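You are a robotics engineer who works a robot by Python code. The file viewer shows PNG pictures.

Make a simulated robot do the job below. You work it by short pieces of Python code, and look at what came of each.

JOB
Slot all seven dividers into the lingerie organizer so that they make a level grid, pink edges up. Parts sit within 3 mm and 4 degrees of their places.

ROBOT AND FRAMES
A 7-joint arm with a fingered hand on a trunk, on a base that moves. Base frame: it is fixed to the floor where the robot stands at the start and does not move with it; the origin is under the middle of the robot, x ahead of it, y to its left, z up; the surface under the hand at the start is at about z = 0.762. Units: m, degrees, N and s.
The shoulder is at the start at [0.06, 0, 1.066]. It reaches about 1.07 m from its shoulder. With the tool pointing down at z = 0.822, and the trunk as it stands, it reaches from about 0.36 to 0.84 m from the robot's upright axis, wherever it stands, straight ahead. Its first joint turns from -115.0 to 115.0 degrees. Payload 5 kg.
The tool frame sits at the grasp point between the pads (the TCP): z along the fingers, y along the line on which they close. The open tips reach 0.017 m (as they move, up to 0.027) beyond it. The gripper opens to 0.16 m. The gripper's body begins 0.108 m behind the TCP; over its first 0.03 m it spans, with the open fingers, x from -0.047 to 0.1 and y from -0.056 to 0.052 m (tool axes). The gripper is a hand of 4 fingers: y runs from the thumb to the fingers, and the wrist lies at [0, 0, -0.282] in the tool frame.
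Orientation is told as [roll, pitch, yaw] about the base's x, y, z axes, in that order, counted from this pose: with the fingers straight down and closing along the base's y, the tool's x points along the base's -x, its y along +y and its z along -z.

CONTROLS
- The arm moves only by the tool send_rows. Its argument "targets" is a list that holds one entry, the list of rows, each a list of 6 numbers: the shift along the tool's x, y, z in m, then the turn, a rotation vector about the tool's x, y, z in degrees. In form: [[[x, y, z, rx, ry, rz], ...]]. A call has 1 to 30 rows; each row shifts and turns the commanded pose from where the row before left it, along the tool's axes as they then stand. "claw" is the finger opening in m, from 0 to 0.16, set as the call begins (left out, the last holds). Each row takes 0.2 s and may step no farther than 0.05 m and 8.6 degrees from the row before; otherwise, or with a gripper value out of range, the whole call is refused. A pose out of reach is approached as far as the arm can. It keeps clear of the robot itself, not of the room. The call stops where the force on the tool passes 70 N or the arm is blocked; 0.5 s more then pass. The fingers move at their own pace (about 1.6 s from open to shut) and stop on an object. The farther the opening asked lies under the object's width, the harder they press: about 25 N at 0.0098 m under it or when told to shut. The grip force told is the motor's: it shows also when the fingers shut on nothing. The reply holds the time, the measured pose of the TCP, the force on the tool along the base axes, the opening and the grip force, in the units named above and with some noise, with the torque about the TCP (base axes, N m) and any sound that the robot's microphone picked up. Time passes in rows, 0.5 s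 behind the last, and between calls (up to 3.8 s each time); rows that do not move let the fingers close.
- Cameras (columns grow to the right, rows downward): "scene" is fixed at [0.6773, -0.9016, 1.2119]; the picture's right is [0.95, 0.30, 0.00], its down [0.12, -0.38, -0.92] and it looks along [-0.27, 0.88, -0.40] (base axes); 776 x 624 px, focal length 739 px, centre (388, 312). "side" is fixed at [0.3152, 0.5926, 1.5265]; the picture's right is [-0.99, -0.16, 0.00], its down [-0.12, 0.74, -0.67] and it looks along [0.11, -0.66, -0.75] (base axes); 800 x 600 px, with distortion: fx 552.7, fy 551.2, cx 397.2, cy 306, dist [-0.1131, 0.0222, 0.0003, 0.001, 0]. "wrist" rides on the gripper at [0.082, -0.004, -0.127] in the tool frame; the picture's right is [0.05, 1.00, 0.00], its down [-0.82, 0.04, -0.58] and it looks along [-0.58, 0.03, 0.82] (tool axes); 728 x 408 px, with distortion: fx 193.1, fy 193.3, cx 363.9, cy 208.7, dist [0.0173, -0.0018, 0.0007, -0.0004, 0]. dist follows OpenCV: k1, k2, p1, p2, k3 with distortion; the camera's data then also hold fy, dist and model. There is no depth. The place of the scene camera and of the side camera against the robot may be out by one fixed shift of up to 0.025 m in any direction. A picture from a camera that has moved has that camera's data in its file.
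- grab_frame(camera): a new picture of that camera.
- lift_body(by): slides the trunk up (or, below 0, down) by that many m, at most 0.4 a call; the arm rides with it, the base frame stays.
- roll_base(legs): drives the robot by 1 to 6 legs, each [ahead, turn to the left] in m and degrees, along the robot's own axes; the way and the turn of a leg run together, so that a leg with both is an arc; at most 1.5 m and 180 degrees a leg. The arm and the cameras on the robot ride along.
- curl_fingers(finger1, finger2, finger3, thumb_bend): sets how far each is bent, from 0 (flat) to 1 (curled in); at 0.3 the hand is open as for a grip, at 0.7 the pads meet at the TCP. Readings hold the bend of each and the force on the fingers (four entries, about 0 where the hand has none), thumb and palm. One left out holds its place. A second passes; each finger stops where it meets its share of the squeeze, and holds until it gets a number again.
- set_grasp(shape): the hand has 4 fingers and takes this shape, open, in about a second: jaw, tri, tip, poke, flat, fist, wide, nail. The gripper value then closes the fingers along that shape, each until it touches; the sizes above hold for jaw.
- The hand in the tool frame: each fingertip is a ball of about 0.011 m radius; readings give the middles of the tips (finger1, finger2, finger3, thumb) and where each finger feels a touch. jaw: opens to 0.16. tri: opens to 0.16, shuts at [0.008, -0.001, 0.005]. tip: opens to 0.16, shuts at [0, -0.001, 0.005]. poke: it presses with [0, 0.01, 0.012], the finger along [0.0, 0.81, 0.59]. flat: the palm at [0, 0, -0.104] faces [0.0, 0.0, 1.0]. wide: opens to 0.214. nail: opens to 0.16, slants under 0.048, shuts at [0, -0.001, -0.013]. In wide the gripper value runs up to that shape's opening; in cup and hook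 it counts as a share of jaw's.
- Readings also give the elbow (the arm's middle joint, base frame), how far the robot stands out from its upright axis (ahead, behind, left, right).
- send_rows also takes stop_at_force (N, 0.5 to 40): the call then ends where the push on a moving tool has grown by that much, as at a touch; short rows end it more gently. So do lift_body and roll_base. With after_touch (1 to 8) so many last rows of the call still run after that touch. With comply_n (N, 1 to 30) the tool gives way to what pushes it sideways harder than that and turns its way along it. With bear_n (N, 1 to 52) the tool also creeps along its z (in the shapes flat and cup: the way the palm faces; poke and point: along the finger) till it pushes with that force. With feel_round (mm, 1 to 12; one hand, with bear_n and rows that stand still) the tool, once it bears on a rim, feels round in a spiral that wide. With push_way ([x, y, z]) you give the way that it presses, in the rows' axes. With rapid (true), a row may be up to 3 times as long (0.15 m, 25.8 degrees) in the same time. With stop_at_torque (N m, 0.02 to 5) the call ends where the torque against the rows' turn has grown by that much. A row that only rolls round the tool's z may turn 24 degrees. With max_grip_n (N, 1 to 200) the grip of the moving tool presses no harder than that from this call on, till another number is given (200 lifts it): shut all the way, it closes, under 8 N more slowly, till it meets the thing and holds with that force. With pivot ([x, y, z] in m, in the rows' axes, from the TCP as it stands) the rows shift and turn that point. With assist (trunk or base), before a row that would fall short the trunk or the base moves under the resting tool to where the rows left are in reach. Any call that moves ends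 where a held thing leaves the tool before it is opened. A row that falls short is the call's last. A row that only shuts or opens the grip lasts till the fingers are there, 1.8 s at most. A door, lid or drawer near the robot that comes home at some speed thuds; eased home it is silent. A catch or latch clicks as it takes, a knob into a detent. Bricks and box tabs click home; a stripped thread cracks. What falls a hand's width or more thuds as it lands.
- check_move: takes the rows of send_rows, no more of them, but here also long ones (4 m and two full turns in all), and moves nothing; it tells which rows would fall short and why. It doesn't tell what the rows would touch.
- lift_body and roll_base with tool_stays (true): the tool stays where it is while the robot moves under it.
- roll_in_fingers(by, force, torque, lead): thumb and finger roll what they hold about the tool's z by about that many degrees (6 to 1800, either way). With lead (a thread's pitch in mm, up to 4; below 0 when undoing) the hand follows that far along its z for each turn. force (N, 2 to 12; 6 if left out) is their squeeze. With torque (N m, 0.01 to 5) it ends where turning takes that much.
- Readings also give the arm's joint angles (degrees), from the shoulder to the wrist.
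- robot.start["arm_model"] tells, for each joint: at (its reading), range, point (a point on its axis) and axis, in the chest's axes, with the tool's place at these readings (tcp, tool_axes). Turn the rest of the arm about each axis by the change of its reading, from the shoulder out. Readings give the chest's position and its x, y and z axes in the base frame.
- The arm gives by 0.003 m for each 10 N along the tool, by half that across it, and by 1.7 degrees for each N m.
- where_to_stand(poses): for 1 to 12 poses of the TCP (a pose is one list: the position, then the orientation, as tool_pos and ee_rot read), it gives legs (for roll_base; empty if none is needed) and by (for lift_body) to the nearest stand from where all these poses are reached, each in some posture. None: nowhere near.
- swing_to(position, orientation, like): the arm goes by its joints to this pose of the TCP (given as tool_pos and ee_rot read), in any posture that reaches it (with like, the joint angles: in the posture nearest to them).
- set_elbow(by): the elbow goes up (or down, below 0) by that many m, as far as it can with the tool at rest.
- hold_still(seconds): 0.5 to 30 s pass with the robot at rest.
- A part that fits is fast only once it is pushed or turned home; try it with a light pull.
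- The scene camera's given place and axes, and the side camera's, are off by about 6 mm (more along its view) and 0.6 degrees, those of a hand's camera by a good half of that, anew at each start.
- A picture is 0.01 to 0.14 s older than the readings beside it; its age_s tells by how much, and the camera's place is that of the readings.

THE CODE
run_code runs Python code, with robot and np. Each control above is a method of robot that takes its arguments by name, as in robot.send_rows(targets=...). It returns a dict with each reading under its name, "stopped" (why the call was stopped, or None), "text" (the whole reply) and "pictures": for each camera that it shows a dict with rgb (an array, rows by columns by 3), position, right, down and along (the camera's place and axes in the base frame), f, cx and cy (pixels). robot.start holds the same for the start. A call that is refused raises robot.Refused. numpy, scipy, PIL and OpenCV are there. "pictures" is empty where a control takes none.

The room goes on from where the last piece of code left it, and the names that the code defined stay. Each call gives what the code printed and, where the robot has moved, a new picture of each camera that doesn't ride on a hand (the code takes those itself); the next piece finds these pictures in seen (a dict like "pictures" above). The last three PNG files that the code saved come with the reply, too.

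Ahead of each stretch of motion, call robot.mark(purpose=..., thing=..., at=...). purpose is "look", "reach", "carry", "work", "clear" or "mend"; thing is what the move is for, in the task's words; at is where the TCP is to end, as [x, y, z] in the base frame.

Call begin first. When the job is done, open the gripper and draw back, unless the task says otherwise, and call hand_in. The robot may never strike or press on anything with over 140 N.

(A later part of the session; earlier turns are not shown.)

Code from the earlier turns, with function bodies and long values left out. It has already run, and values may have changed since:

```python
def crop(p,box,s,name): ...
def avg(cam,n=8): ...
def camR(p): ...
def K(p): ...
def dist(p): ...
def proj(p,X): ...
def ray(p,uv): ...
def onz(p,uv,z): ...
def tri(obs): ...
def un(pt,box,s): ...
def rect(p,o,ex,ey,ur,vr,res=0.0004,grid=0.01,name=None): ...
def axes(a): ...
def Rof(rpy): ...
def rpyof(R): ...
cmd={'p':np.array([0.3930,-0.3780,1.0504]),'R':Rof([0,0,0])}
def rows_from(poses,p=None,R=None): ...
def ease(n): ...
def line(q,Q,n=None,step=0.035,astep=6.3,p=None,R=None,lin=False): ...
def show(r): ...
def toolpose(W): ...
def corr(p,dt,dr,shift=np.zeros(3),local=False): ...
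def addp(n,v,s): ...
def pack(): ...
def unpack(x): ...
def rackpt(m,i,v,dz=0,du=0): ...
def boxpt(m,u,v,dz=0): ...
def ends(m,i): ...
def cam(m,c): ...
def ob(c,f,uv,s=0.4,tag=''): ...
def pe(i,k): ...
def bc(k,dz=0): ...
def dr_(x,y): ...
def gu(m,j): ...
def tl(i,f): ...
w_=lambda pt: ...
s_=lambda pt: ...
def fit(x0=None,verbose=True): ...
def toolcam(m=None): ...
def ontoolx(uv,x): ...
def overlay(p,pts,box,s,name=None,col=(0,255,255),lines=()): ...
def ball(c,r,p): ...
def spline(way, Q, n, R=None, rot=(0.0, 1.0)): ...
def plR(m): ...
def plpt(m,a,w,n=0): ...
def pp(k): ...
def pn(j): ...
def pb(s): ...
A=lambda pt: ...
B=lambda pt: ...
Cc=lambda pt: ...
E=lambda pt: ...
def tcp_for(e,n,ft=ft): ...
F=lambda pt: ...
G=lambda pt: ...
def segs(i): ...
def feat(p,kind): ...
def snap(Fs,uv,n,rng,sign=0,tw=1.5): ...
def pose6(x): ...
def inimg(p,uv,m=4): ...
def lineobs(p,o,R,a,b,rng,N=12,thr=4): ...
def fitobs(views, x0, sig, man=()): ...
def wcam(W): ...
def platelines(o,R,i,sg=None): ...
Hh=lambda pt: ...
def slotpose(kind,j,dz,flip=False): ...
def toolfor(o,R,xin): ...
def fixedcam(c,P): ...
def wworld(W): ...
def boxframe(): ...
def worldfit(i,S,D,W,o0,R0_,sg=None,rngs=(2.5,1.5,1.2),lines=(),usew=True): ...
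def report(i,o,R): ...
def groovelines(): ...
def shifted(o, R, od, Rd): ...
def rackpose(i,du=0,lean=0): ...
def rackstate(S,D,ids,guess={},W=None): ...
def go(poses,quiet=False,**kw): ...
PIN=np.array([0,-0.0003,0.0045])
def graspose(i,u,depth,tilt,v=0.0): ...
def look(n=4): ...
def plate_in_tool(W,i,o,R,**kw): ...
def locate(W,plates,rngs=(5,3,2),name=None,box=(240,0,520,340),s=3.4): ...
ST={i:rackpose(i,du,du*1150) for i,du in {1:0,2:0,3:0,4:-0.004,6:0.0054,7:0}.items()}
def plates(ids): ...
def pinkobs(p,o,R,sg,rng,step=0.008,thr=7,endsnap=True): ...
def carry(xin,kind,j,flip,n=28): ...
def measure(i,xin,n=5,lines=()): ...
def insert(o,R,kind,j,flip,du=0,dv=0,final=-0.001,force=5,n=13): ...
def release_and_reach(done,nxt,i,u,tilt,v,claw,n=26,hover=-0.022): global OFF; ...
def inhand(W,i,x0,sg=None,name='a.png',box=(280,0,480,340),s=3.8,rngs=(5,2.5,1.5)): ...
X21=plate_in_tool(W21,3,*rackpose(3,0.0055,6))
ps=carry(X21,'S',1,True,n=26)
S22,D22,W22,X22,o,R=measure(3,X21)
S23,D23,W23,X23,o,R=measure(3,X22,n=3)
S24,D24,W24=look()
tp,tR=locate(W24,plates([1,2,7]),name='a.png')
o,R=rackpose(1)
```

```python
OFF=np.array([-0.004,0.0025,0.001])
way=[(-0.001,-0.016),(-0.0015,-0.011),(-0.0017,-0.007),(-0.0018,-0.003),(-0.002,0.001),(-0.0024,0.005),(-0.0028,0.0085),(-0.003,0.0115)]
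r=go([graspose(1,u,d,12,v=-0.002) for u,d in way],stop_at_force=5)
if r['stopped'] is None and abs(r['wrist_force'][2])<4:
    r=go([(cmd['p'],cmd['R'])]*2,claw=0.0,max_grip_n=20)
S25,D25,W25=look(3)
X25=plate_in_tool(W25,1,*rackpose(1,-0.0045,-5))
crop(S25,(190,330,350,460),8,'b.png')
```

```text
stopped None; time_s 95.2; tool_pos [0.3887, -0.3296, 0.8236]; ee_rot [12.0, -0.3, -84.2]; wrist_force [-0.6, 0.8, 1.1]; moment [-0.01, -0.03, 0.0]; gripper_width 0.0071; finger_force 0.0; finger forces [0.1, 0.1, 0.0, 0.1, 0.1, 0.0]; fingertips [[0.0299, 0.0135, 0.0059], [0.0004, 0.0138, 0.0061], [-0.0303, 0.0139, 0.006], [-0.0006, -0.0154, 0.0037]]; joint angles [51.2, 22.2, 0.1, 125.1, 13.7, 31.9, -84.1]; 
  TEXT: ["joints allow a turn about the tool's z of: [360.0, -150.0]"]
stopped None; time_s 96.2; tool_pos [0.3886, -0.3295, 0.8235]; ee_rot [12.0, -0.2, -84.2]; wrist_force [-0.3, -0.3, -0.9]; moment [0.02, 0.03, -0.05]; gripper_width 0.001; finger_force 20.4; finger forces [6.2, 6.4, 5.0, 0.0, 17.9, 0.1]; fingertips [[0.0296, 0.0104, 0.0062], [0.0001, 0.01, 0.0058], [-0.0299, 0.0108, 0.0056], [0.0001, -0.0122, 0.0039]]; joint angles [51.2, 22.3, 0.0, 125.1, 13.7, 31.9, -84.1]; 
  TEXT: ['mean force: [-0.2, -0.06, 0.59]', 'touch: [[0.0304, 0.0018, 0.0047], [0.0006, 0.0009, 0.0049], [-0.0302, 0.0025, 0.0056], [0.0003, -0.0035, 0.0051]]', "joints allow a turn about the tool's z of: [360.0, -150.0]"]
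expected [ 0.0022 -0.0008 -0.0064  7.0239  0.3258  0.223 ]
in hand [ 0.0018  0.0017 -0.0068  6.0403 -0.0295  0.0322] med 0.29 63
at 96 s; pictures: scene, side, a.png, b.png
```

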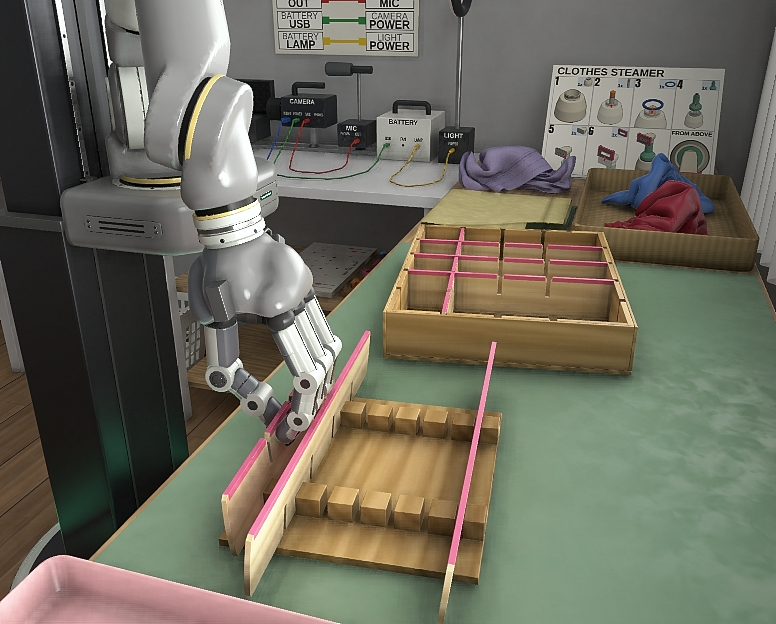

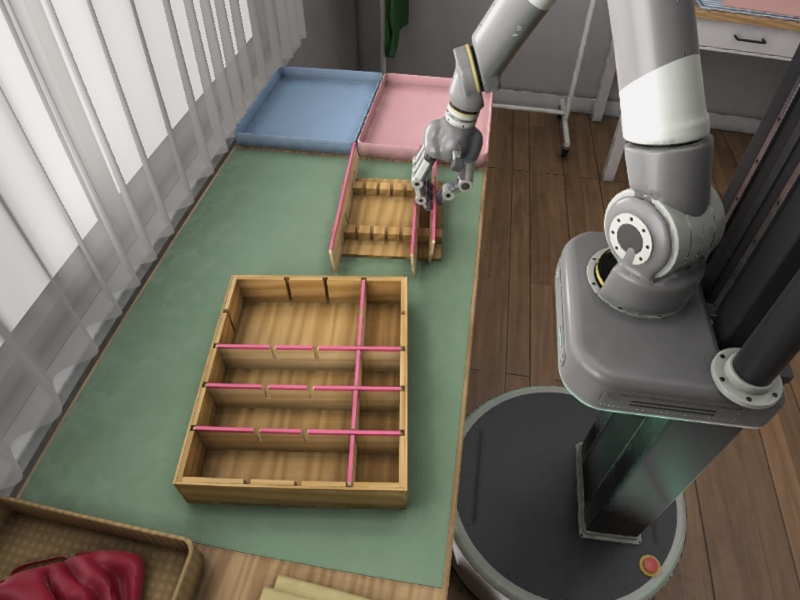

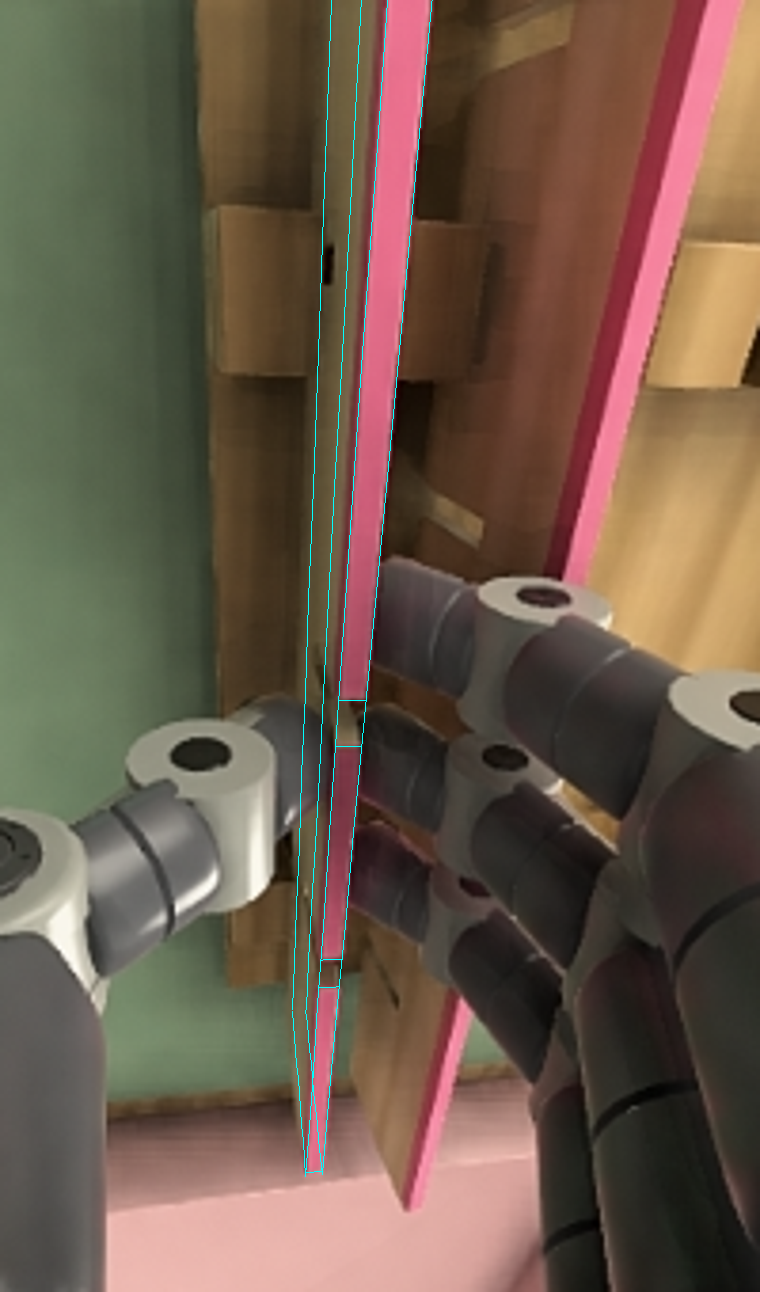

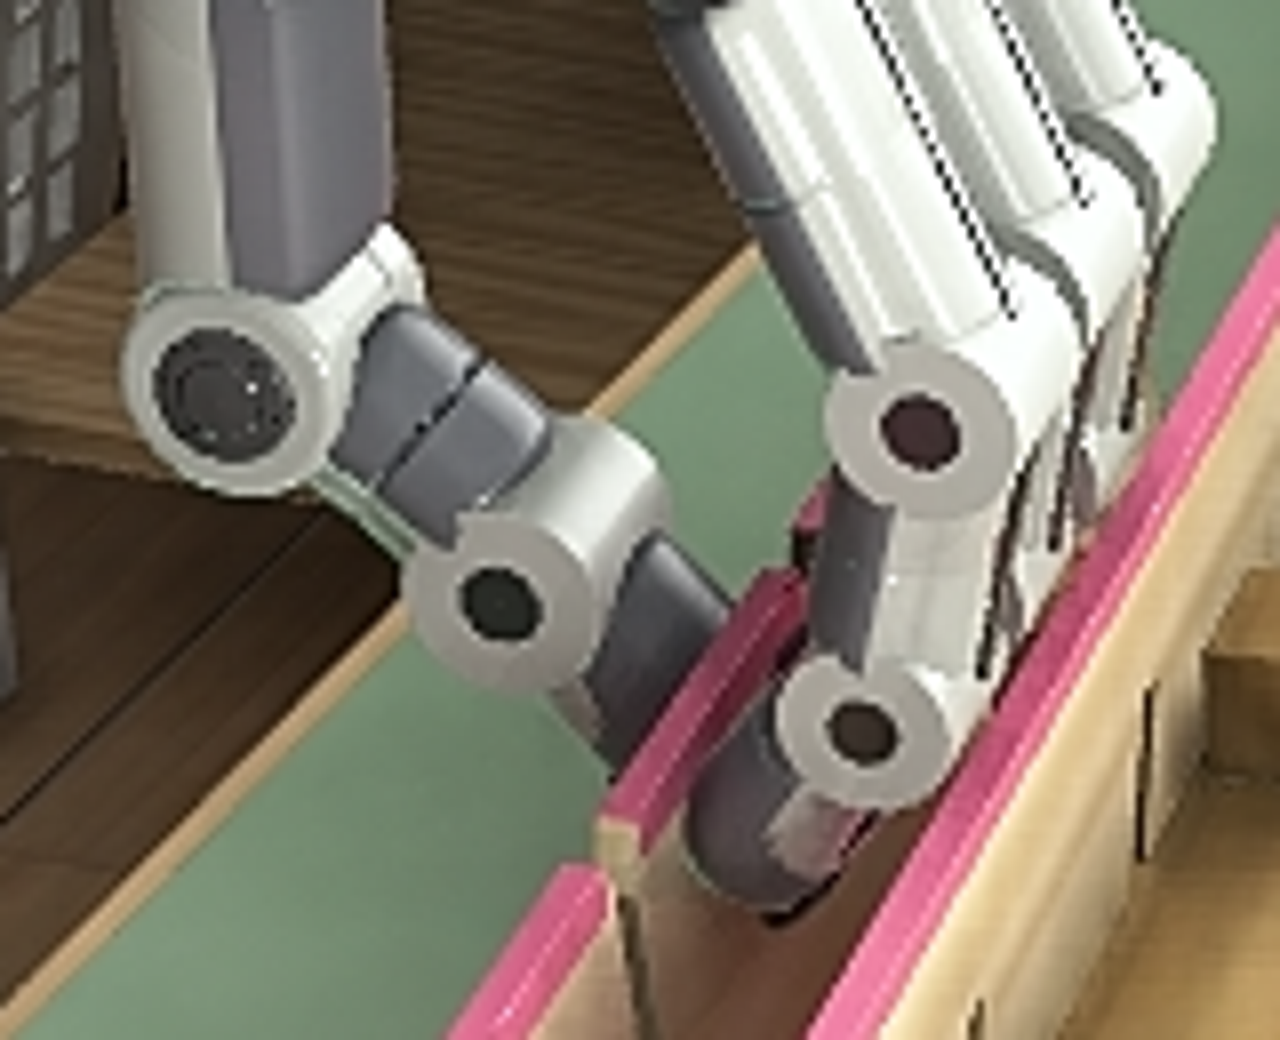

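```python
X25[3]=7.8
OFFB=np.array([-0.002,0.0015,0.0012])
ps=carry(X25,'S',0,False,n=25)
robot.mark(purpose='carry',thing='fourth short divider',at=[float(v) for v in ps[-1][0]-[0,0,0.072]])
r=go(ps)
S26,D26,W26,X26,o,R=measure(1,X25)
overlay(fixedcam('S',S26),[],(380,205,650,345),5.4,'a.png',lines=platelines(o,R,1))
overlay(fixedcam('D',D26),[],(190,250,420,390),6,'b.png',lines=platelines(o,R,1)+groovelines())
tp,tR=toolpose(W26);t,Q=pose6(X26)
overlay(wworld(W26),[],(260,0,480,340),3.5,'c.png',lines=groovelines()+platelines(tp+tR@t,tR@Q,1))
```

```text
low end over rim (mm): [-52, -43, -31, -17, 0, 18, 31, 32, 32, 31, 31, 31, 31, 30, 30, 30, 31, 31, 31, 31, 29, 24, 19, 15, 13]
side way (mm): [0, 0, 0, 0, 0, 2, 18, 40, 65] turn [0, 0, 0, 0, 0, 0, 3, 7, 12]
every row is in reach [7.8    0.0272 8.6593]
stopped None; time_s 101.5; tool_pos [0.5521, 0.0257, 0.8944]; ee_rot [7.7, -0.1, 8.7]; wrist_force [-0.2, 0.3, -0.5]; moment [0.0, 0.0, 0.03]; gripper_width 0.0009; finger_force 19.7; finger forces [6.1, 7.1, 5.7, 0.0, 19.1, 0.0]; fingertips [[0.0298, 0.0104, 0.0061], [0.0001, 0.01, 0.0058], [-0.0299, 0.0108, 0.0056], [0.0001, -0.0122, 0.0039]]; joint angles [21.7, 23.6, 24.2, 110.6, -17.5, 56.8, -111.5]; 
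  TEXT: ['touch: [[0.0296, 0.0018, 0.0047], [0.0002, 0.0012, 0.0048], [-0.03, 0.0035, 0.0043], [-0.0003, -0.0022, 0.0055]]', "joints allow a turn about the tool's z of: [360.0, -90.0]"]
in hand [ 0.0022  0.0014 -0.0073  7.5606 -0.188  -0.7196] med 0.17 64
by wrist
top [array([ 146.3, -112.3,   73.7]), array([   0.8, -114.3,   72.9]), array([-144.8, -116.2,   72. ])]
bot [array([ 146.7, -112.2,   13.7]), array([   1.1, -114.2,   12.9]), array([-144.4, -116.1,   12. ])]
world fit [ 0.001   0.0007  0.0025 -0.0566 -0.0324 -0.0135  0.0011 -0.0005  0.0024] [33, 33, 64] med 0.22
top [array([ 145.3, -111.6,   71.3]), array([  -0.2, -113.6,   70.4]), array([-145.8, -115.6,   69.5])]
bot [array([ 145.7, -111.4,   11.3]), array([   0.1, -113.4,   10.4]), array([-145.4, -115.4,    9.5])]
at 102 s; pictures: scene, side, a.png, b.png, c.png
```

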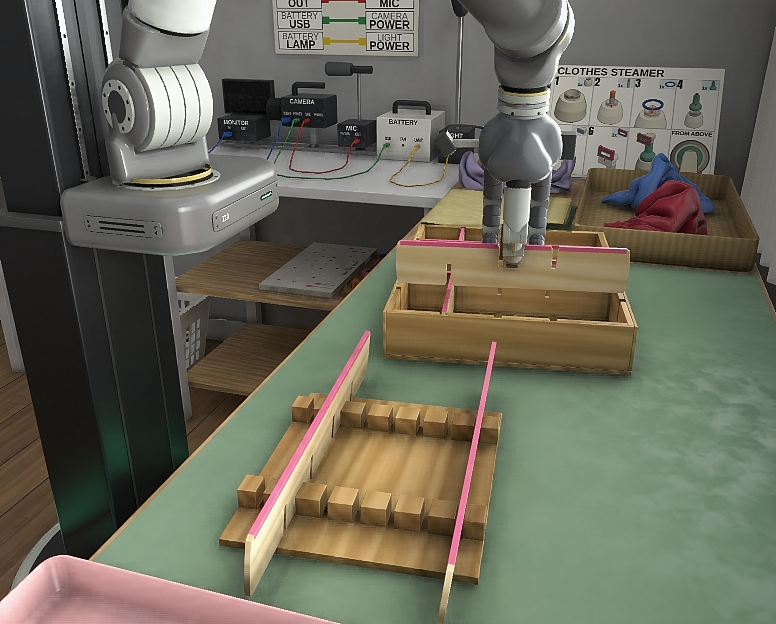

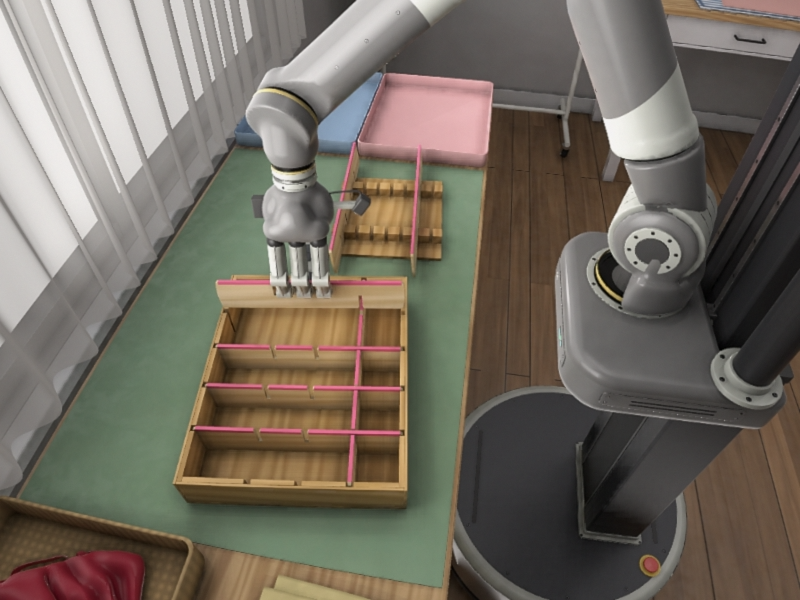

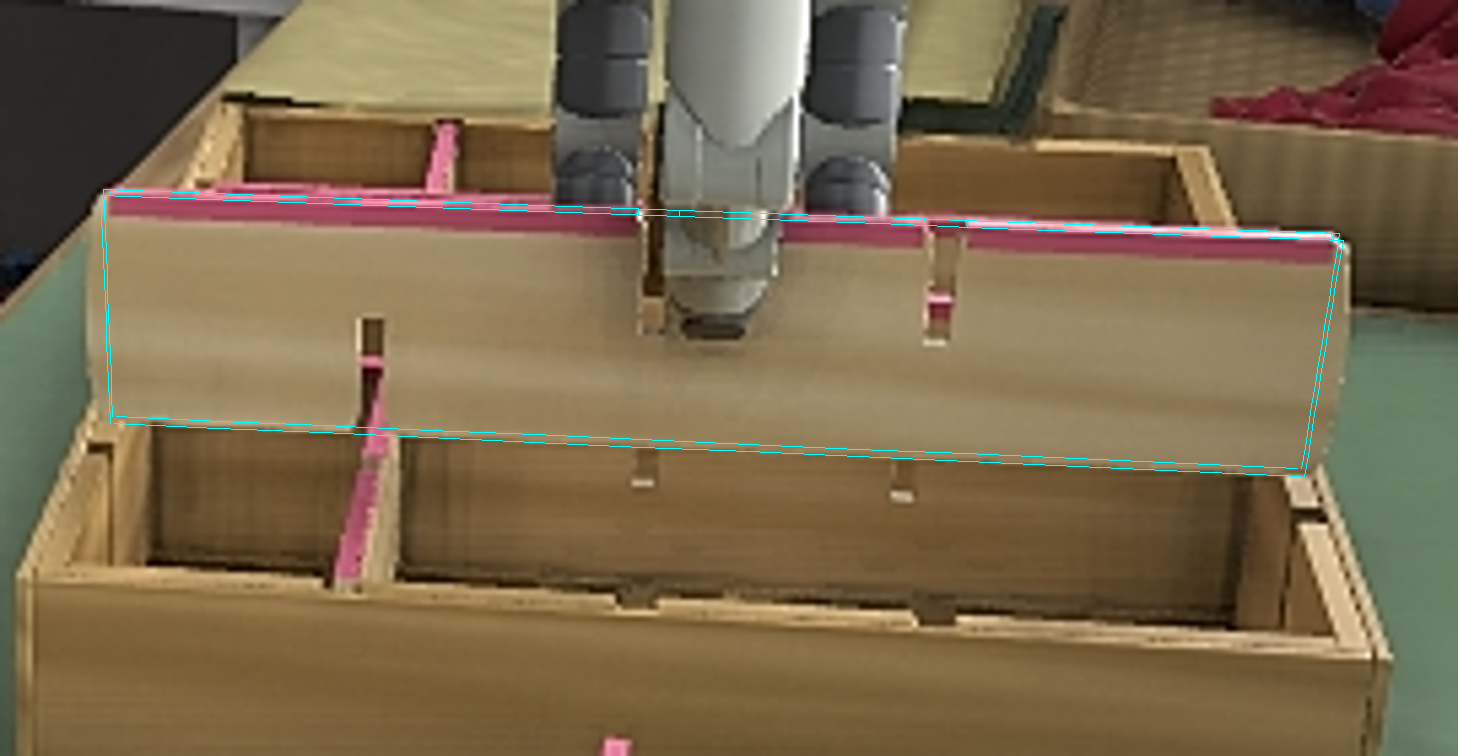

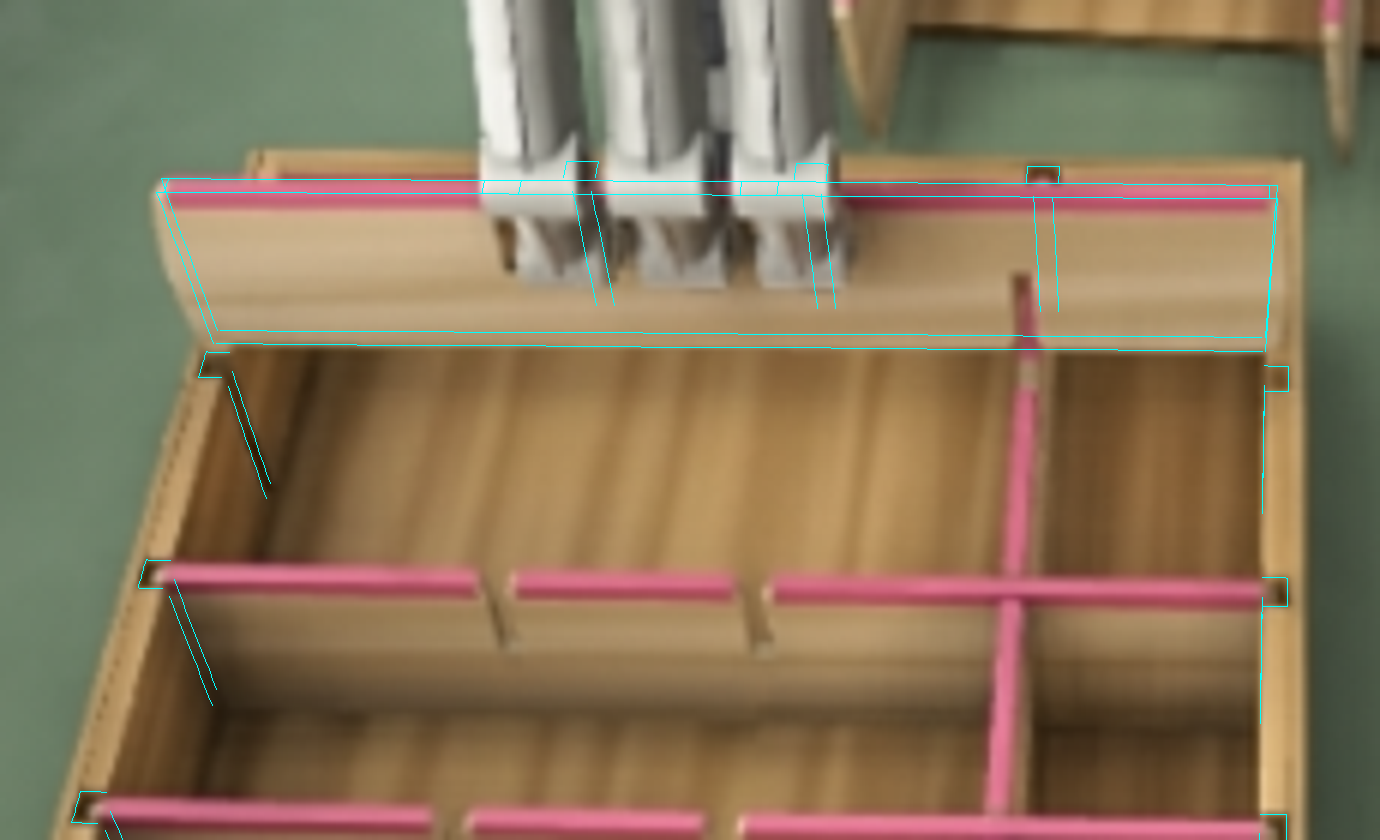

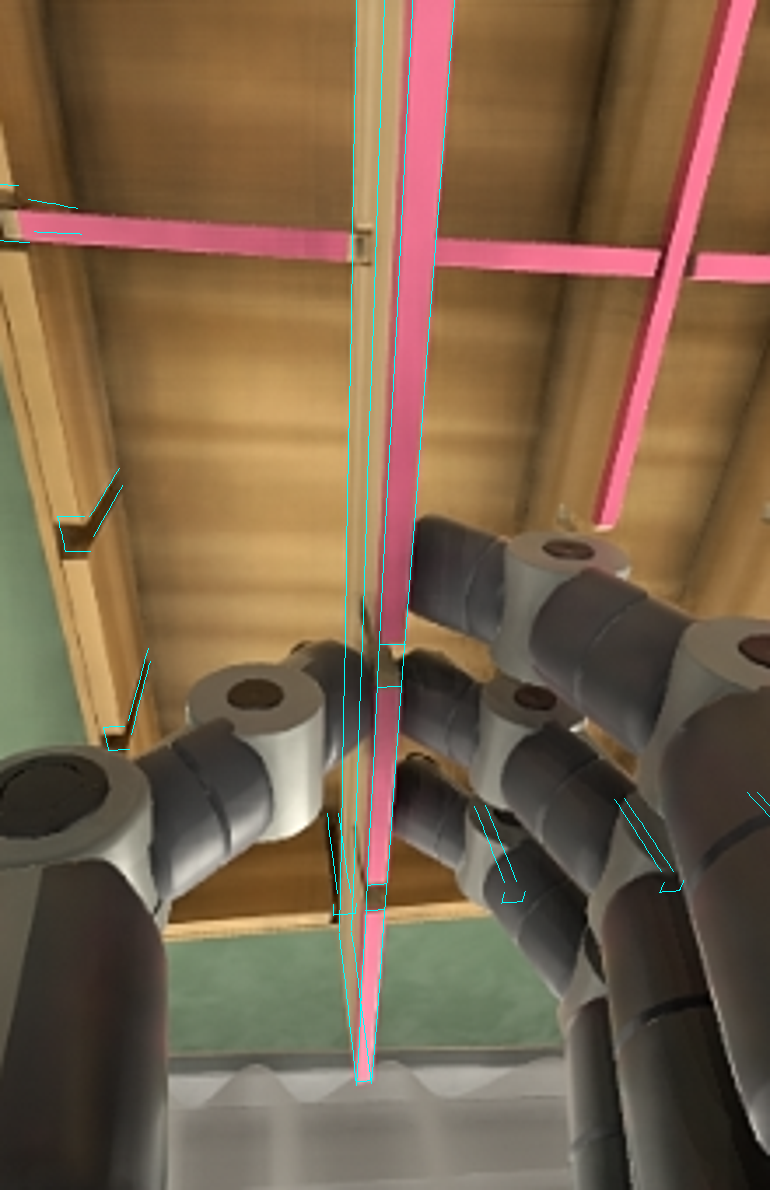

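```python
r=insert(o,R,'S',0,False,du=-0.0002,dv=-0.0004)
S27,D27,W27,X27,o,R=measure(1,X26,n=3)
crop(S27,(380,205,650,345),5.4,'a.png');crop(D27,(170,260,420,510),4.6,'b.png')
```

```text
stopped None; time_s 105.0; tool_pos [0.5513, 0.0283, 0.823]; ee_rot [7.6, 0.5, 7.8]; wrist_force [0.6, 0.7, 1.4]; moment [0.0, -0.03, 0.03]; gripper_width 0.0009; finger_force 20.1; finger forces [6.0, 7.2, 6.4, 0.0, 19.7, 0.0]; fingertips [[0.0298, 0.0104, 0.0061], [0.0001, 0.01, 0.0058], [-0.0299, 0.0108, 0.0056], [0.0001, -0.0122, 0.0039]]; joint angles [19.4, 30.7, 22.1, 112.5, -17.8, 46.8, -105.6]; 
  TEXT: ['touch: [[0.0294, 0.0019, 0.0046], [-0.0003, 0.0022, 0.0043], [-0.0297, 0.0022, 0.0051], [0.0002, -0.0032, 0.0045]]', "joints allow a turn about the tool's z of: [360.0, -90.0]"]
in hand [ 0.0019  0.0016 -0.0068  7.732  -0.7877 -0.859 ] med 0.21 62
by wrist
top [array([ 145.6, -109.8,    2.7]), array([  -0. , -109.9,    1.5]), array([-145.6, -109.9,    0.3])]
bot [array([ 146.1, -109.9,  -57.3]), array([   0.5, -110. ,  -58.5]), array([-145.1, -110.1,  -59.7])]
world fit [ 0.001  -0.001   0.0009 -0.1875  0.3356 -0.0628  0.0005  0.001   0.0014] [25, 32, 61] med 0.24
top [array([ 144.6, -110.7,    0.9]), array([  -1. , -110.9,    0.6]), array([-146.5, -111.1,    0.2])]
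bot [array([ 144.7, -110.6,  -59.1]), array([  -0.8, -110.8,  -59.4]), array([-146.4, -111.1,  -59.8])]
at 105 s; pictures: scene, side, a.png, b.png
```

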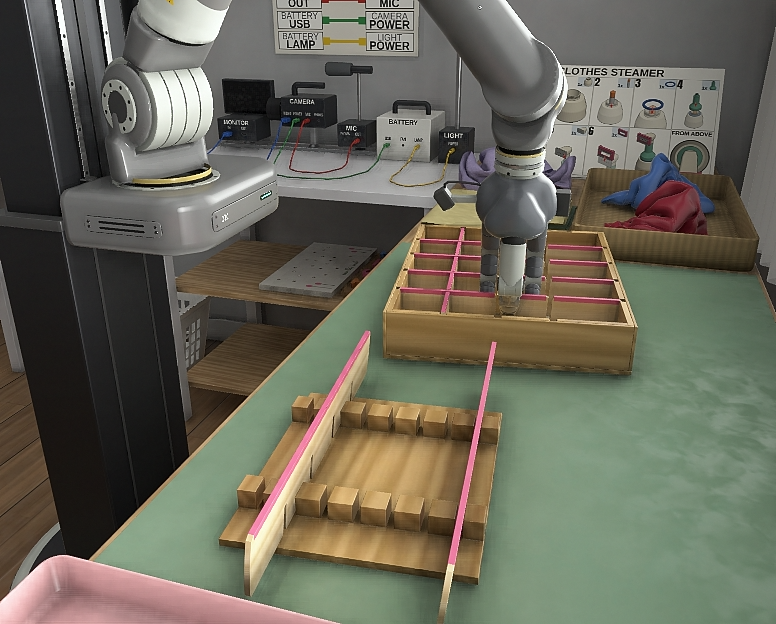

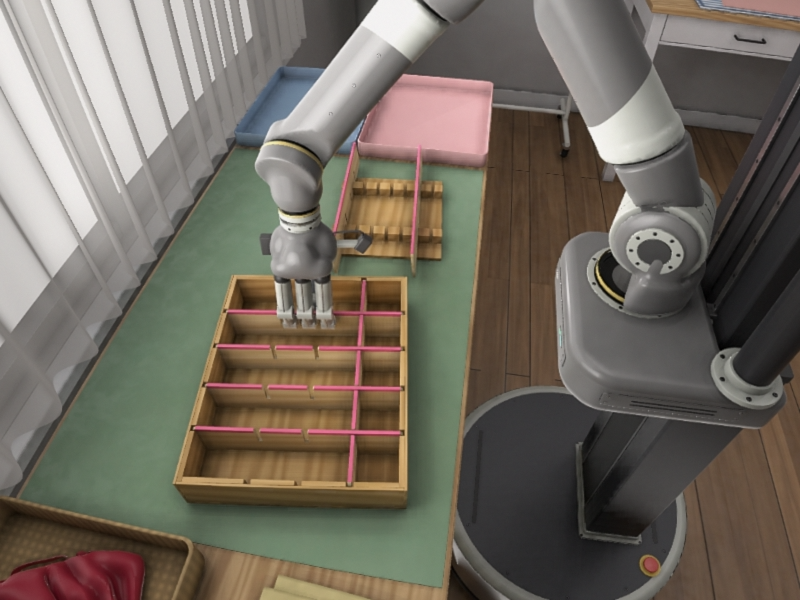

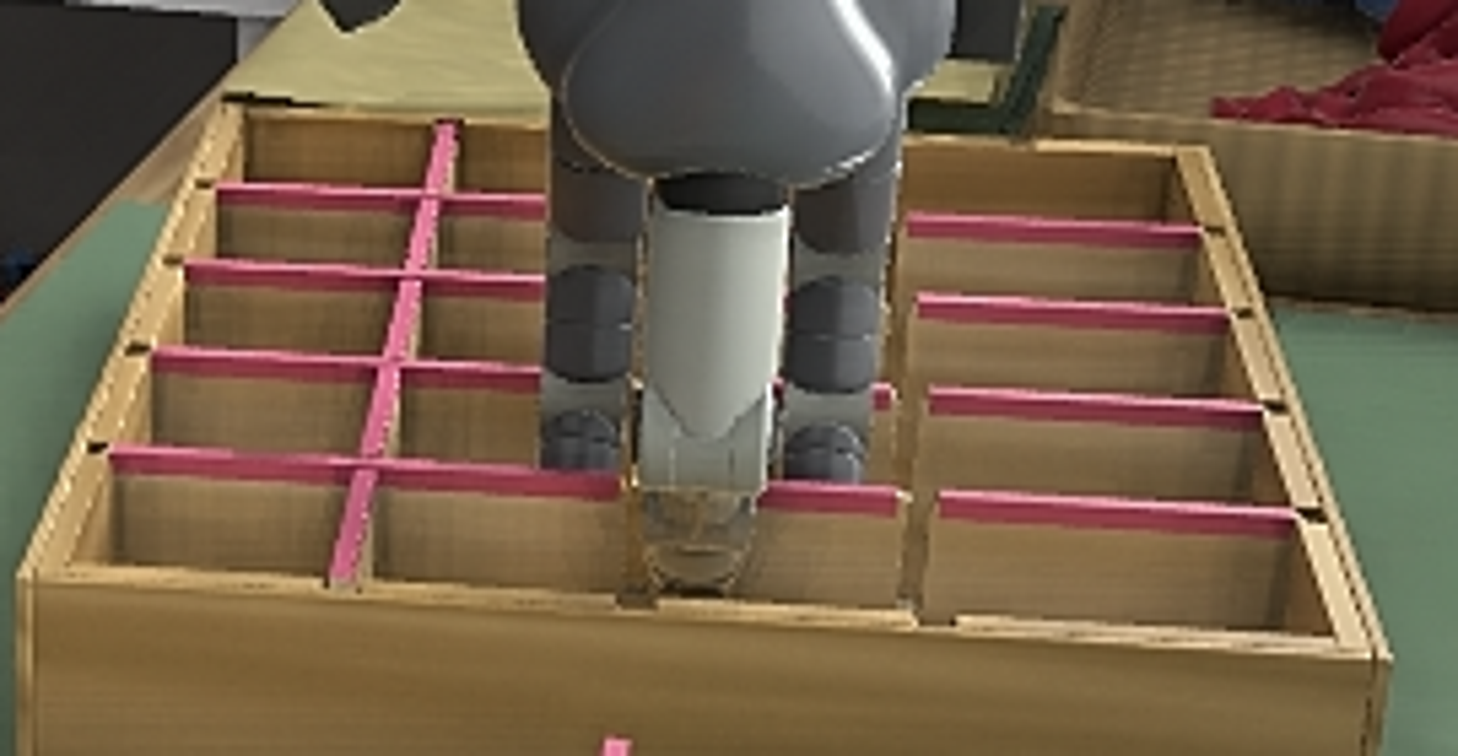

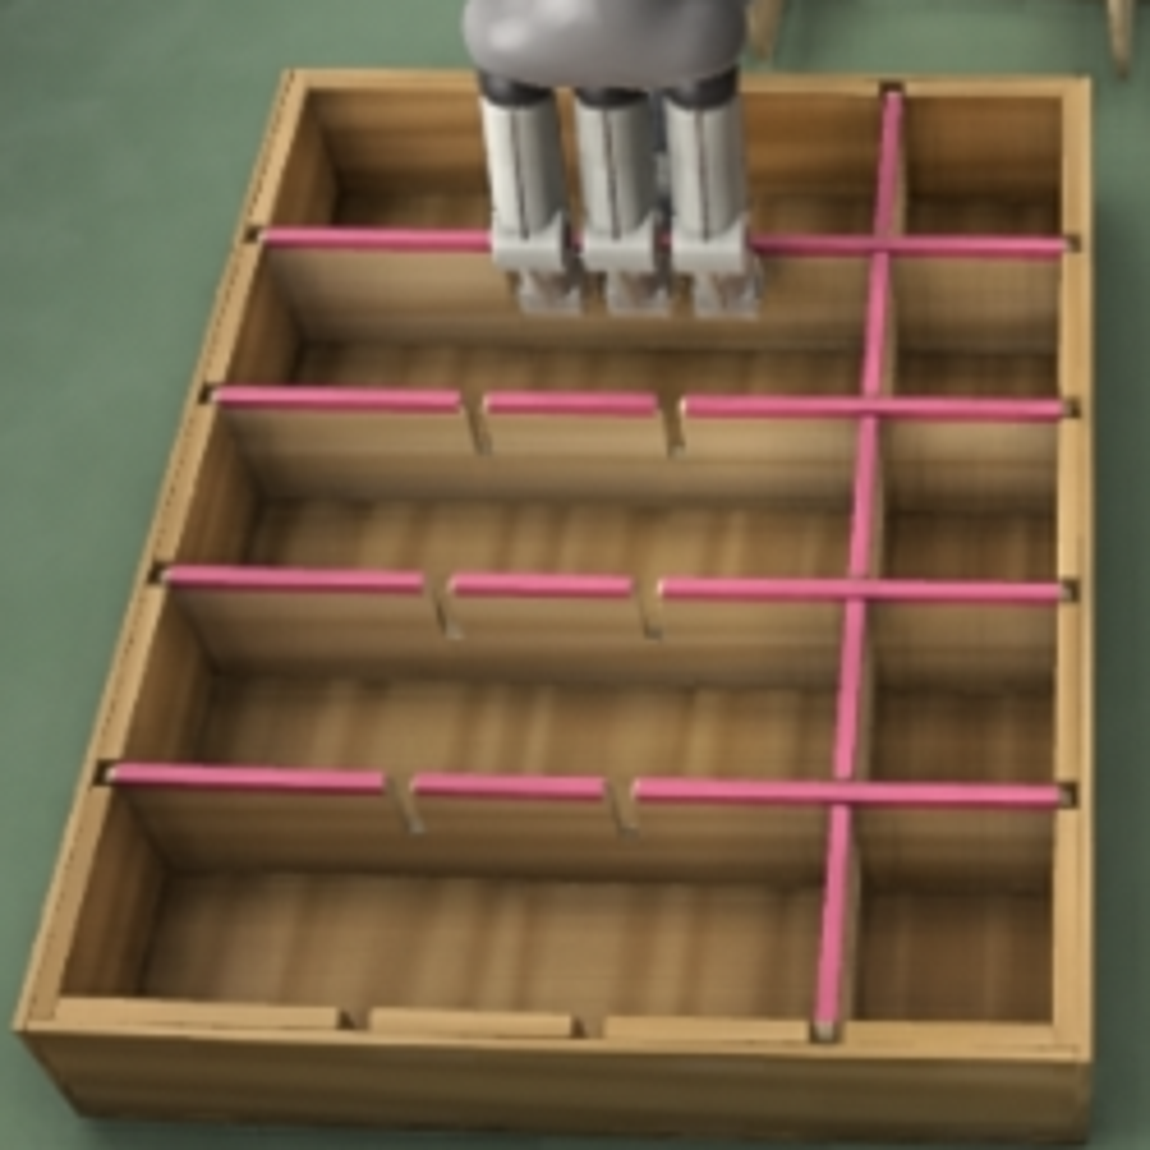

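```python
RS=rackstate(S26,D26,[2,7],{2:0.005,7:0.005})
ST[2]=rackpose(2,0.005,5.7)
r=release_and_reach('fourth short divider','first long divider with bottom notches',2,0.004,1.8,0.0015,0.014,n=23)
S28,D28,W28=look()
tp,tR=locate(W28,plates([2,7]),name='a.png')
o,R=rackpose(2);print('pinch in rack',R.T@(tp+tR@PIN-o))
# the notches of both long dividers, seen from the side of the start picture
o,R=ST[2];rect(fixedcam('S',S26),o+R@[0,0.0025,0],R[:,0],-R[:,2],(-0.2,0.2),(-0.075,0.02),res=0.0003,name='b.png')
```

```text
world fit [-0.0006  0.     -0.0002  1.3471 -0.0564  0.1105  0.      0.      0.    ] [62, 58] med 0.3
2 [array([-186.1,    4.7,   -0.4]), array([-0.6,  5.1, -0.2]), array([184.9,   5.4,   0. ])]
world fit [-0.0007  0.0003 -0.     -2.0662 -0.0404  0.0906  0.      0.      0.    ] [61, 50] med 0.19
7 [array([-186.2,    5. ,   -0.2]), array([-0.7,  5.3, -0. ]), array([184.8,   5.6,   0.1])]
stopped None; time_s 111.4; tool_pos [0.4245, -0.3247, 0.8547]; ee_rot [1.5, 0.0, -84.4]; wrist_force [0.1, -0.1, -0.4]; moment [0.03, 0.02, 0.03]; gripper_width 0.0127; finger_force 0.1; finger forces [0.0, 0.0, 0.1, 0.0, 0.1, 0.0]; fingertips [[0.0302, 0.0178, 0.0077], [0.0007, 0.0177, 0.0072], [-0.0302, 0.0167, 0.0062], [-0.0009, -0.0189, 0.0039]]; joint angles [38.5, 23.7, -4.4, 114.6, -8.0, 47.4, -63.7]; 
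  TEXT: ["joints allow a turn about the tool's z of: [350.0, -140.0]"]
locate [ 0.0002  0.0006  0.0001  0.0109  0.1153 -0.0101] 92 ends 1 med 0.09 cmd-tool [-0.0024  0.0021  0.0015] [-0.2782 -0.027  -0.0218]
pinch in rack [-0.0001  0.004  -0.0211]
at 111 s; pictures: scene, side, a.png, b.png
```

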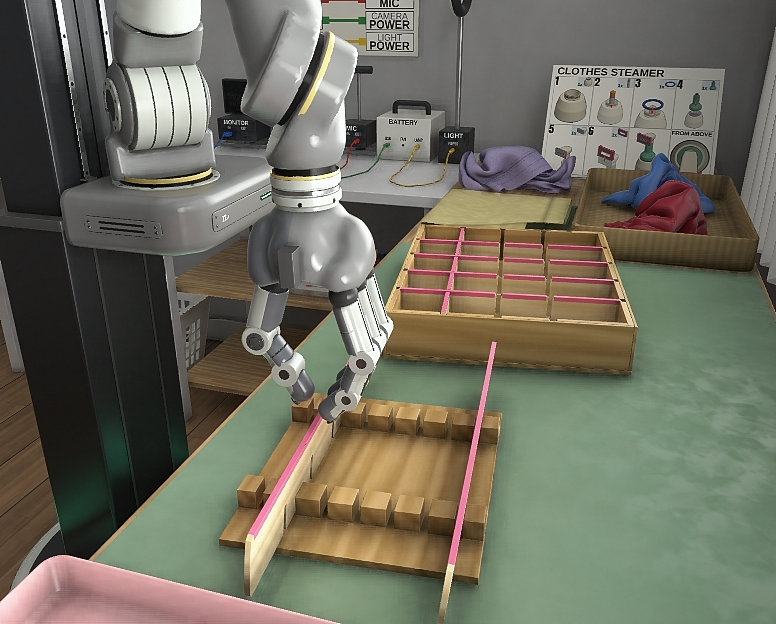

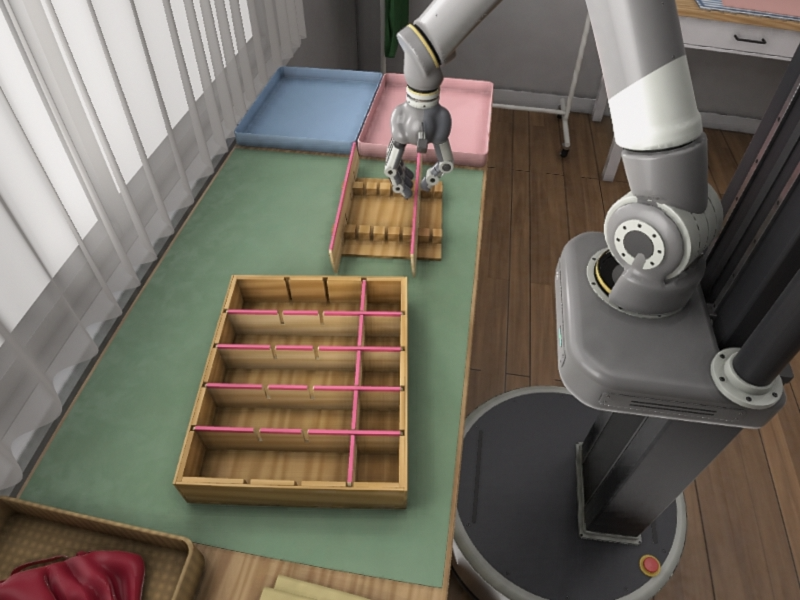

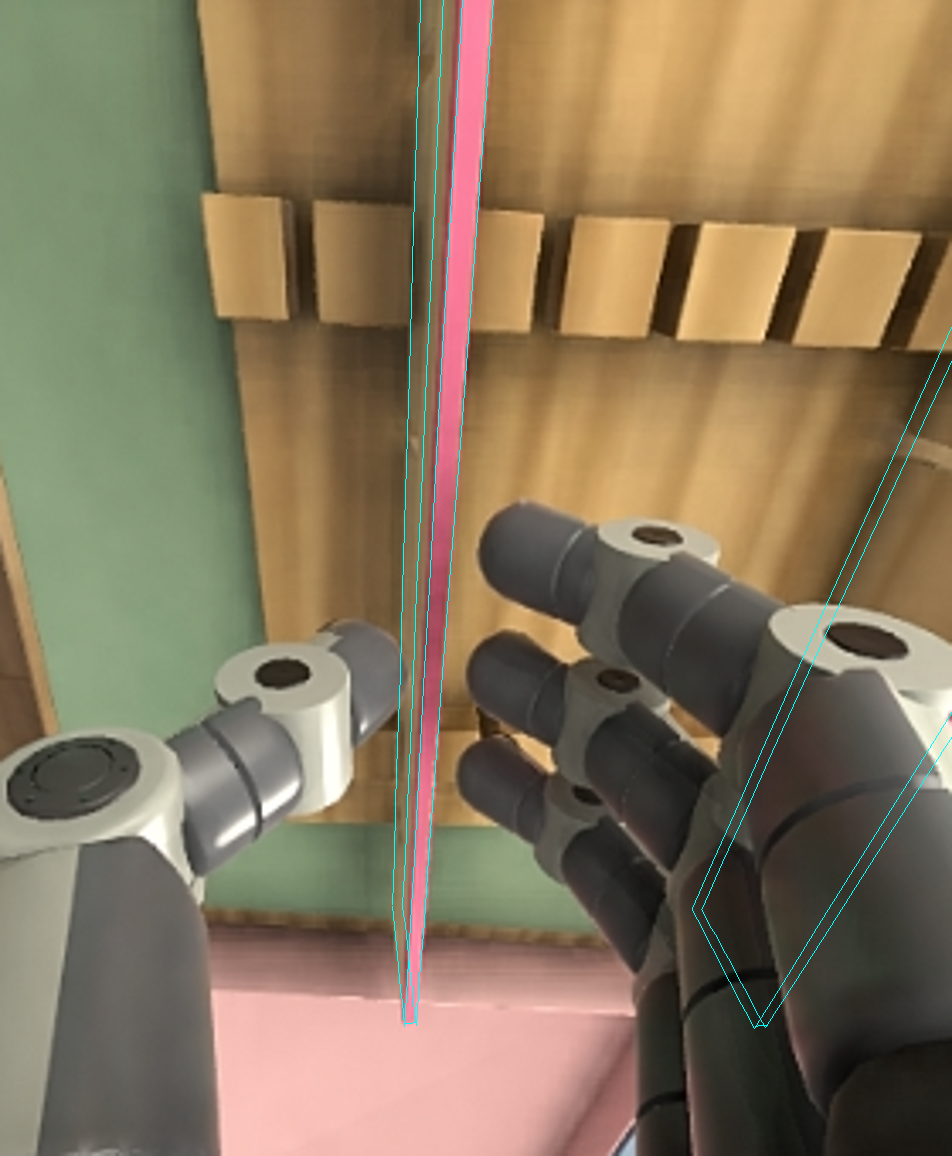

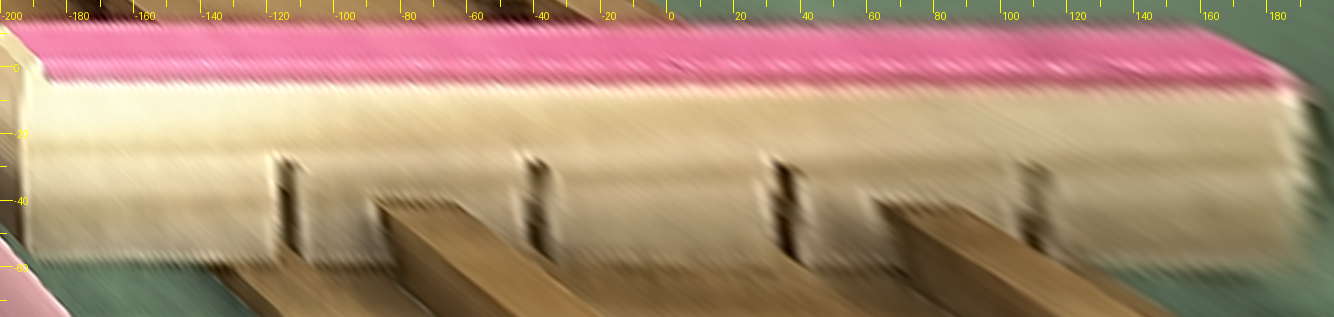

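```python
OFF=np.array([-0.0024,0.0019,0.001])
r=go(line(*graspose(2,0.0042,0.0095,1.8,v=-0.0003),n=5),stop_at_force=5)
if r['stopped'] is None: r=go([(cmd['p'],cmd['R'])]*2,claw=0.0,max_grip_n=20)
W29=avg('wrist',3)
X29=plate_in_tool(W29,2,*rackpose(2,0.0052,6))
```

```text
stopped None; time_s 113.1; tool_pos [0.4253, -0.3242, 0.8239]; ee_rot [1.5, -0.1, -84.3]; wrist_force [0.1, -0.1, 0.8]; moment [-0.01, 0.03, 0.0]; gripper_width 0.0127; finger_force 0.1; finger forces [0.0, 0.1, 0.1, 0.0, 0.1, 0.0]; fingertips [[0.0302, 0.0178, 0.0077], [0.0007, 0.0177, 0.0072], [-0.0302, 0.0167, 0.0062], [-0.0009, -0.0189, 0.0039]]; joint angles [38.7, 27.0, -4.0, 115.1, -6.4, 42.8, -62.7]; 
  TEXT: ["joints allow a turn about the tool's z of: [340.0, -150.0]"]
stopped None; time_s 114.4; tool_pos [0.4248, -0.3243, 0.824]; ee_rot [1.5, -0.1, -84.4]; wrist_force [-0.7, -0.2, -0.2]; moment [-0.01, 0.02, -0.06]; gripper_width 0.0002; finger_force 20.3; finger forces [6.4, 6.9, 4.9, 0.1, 18.4, 0.0]; fingertips [[0.03, 0.0096, 0.0065], [0.0, 0.0098, 0.0073], [-0.0302, 0.0097, 0.0055], [0.0, -0.013, 0.0043]]; joint angles [38.7, 27.0, -4.1, 115.2, -6.4, 42.8, -62.6]; 
  TEXT: ['mean force: [-0.29, -0.09, 0.15]', 'touch: [[0.0301, 0.0012, 0.0048], [0.0, 0.0012, 0.0058], [-0.0312, 0.0007, 0.0047], [-0.0005, -0.0045, 0.0048]]', "joints allow a turn about the tool's z of: [340.0, -150.0]"]
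expected [ 0.0011  0.0011 -0.0054  7.5596  0.2658 -0.1406]
in hand [-0.0039  0.0006 -0.0041  7.9698  0.3166 -0.079 ] med 0.22 75
at 114 s; pictures: scene, side, a.png
```

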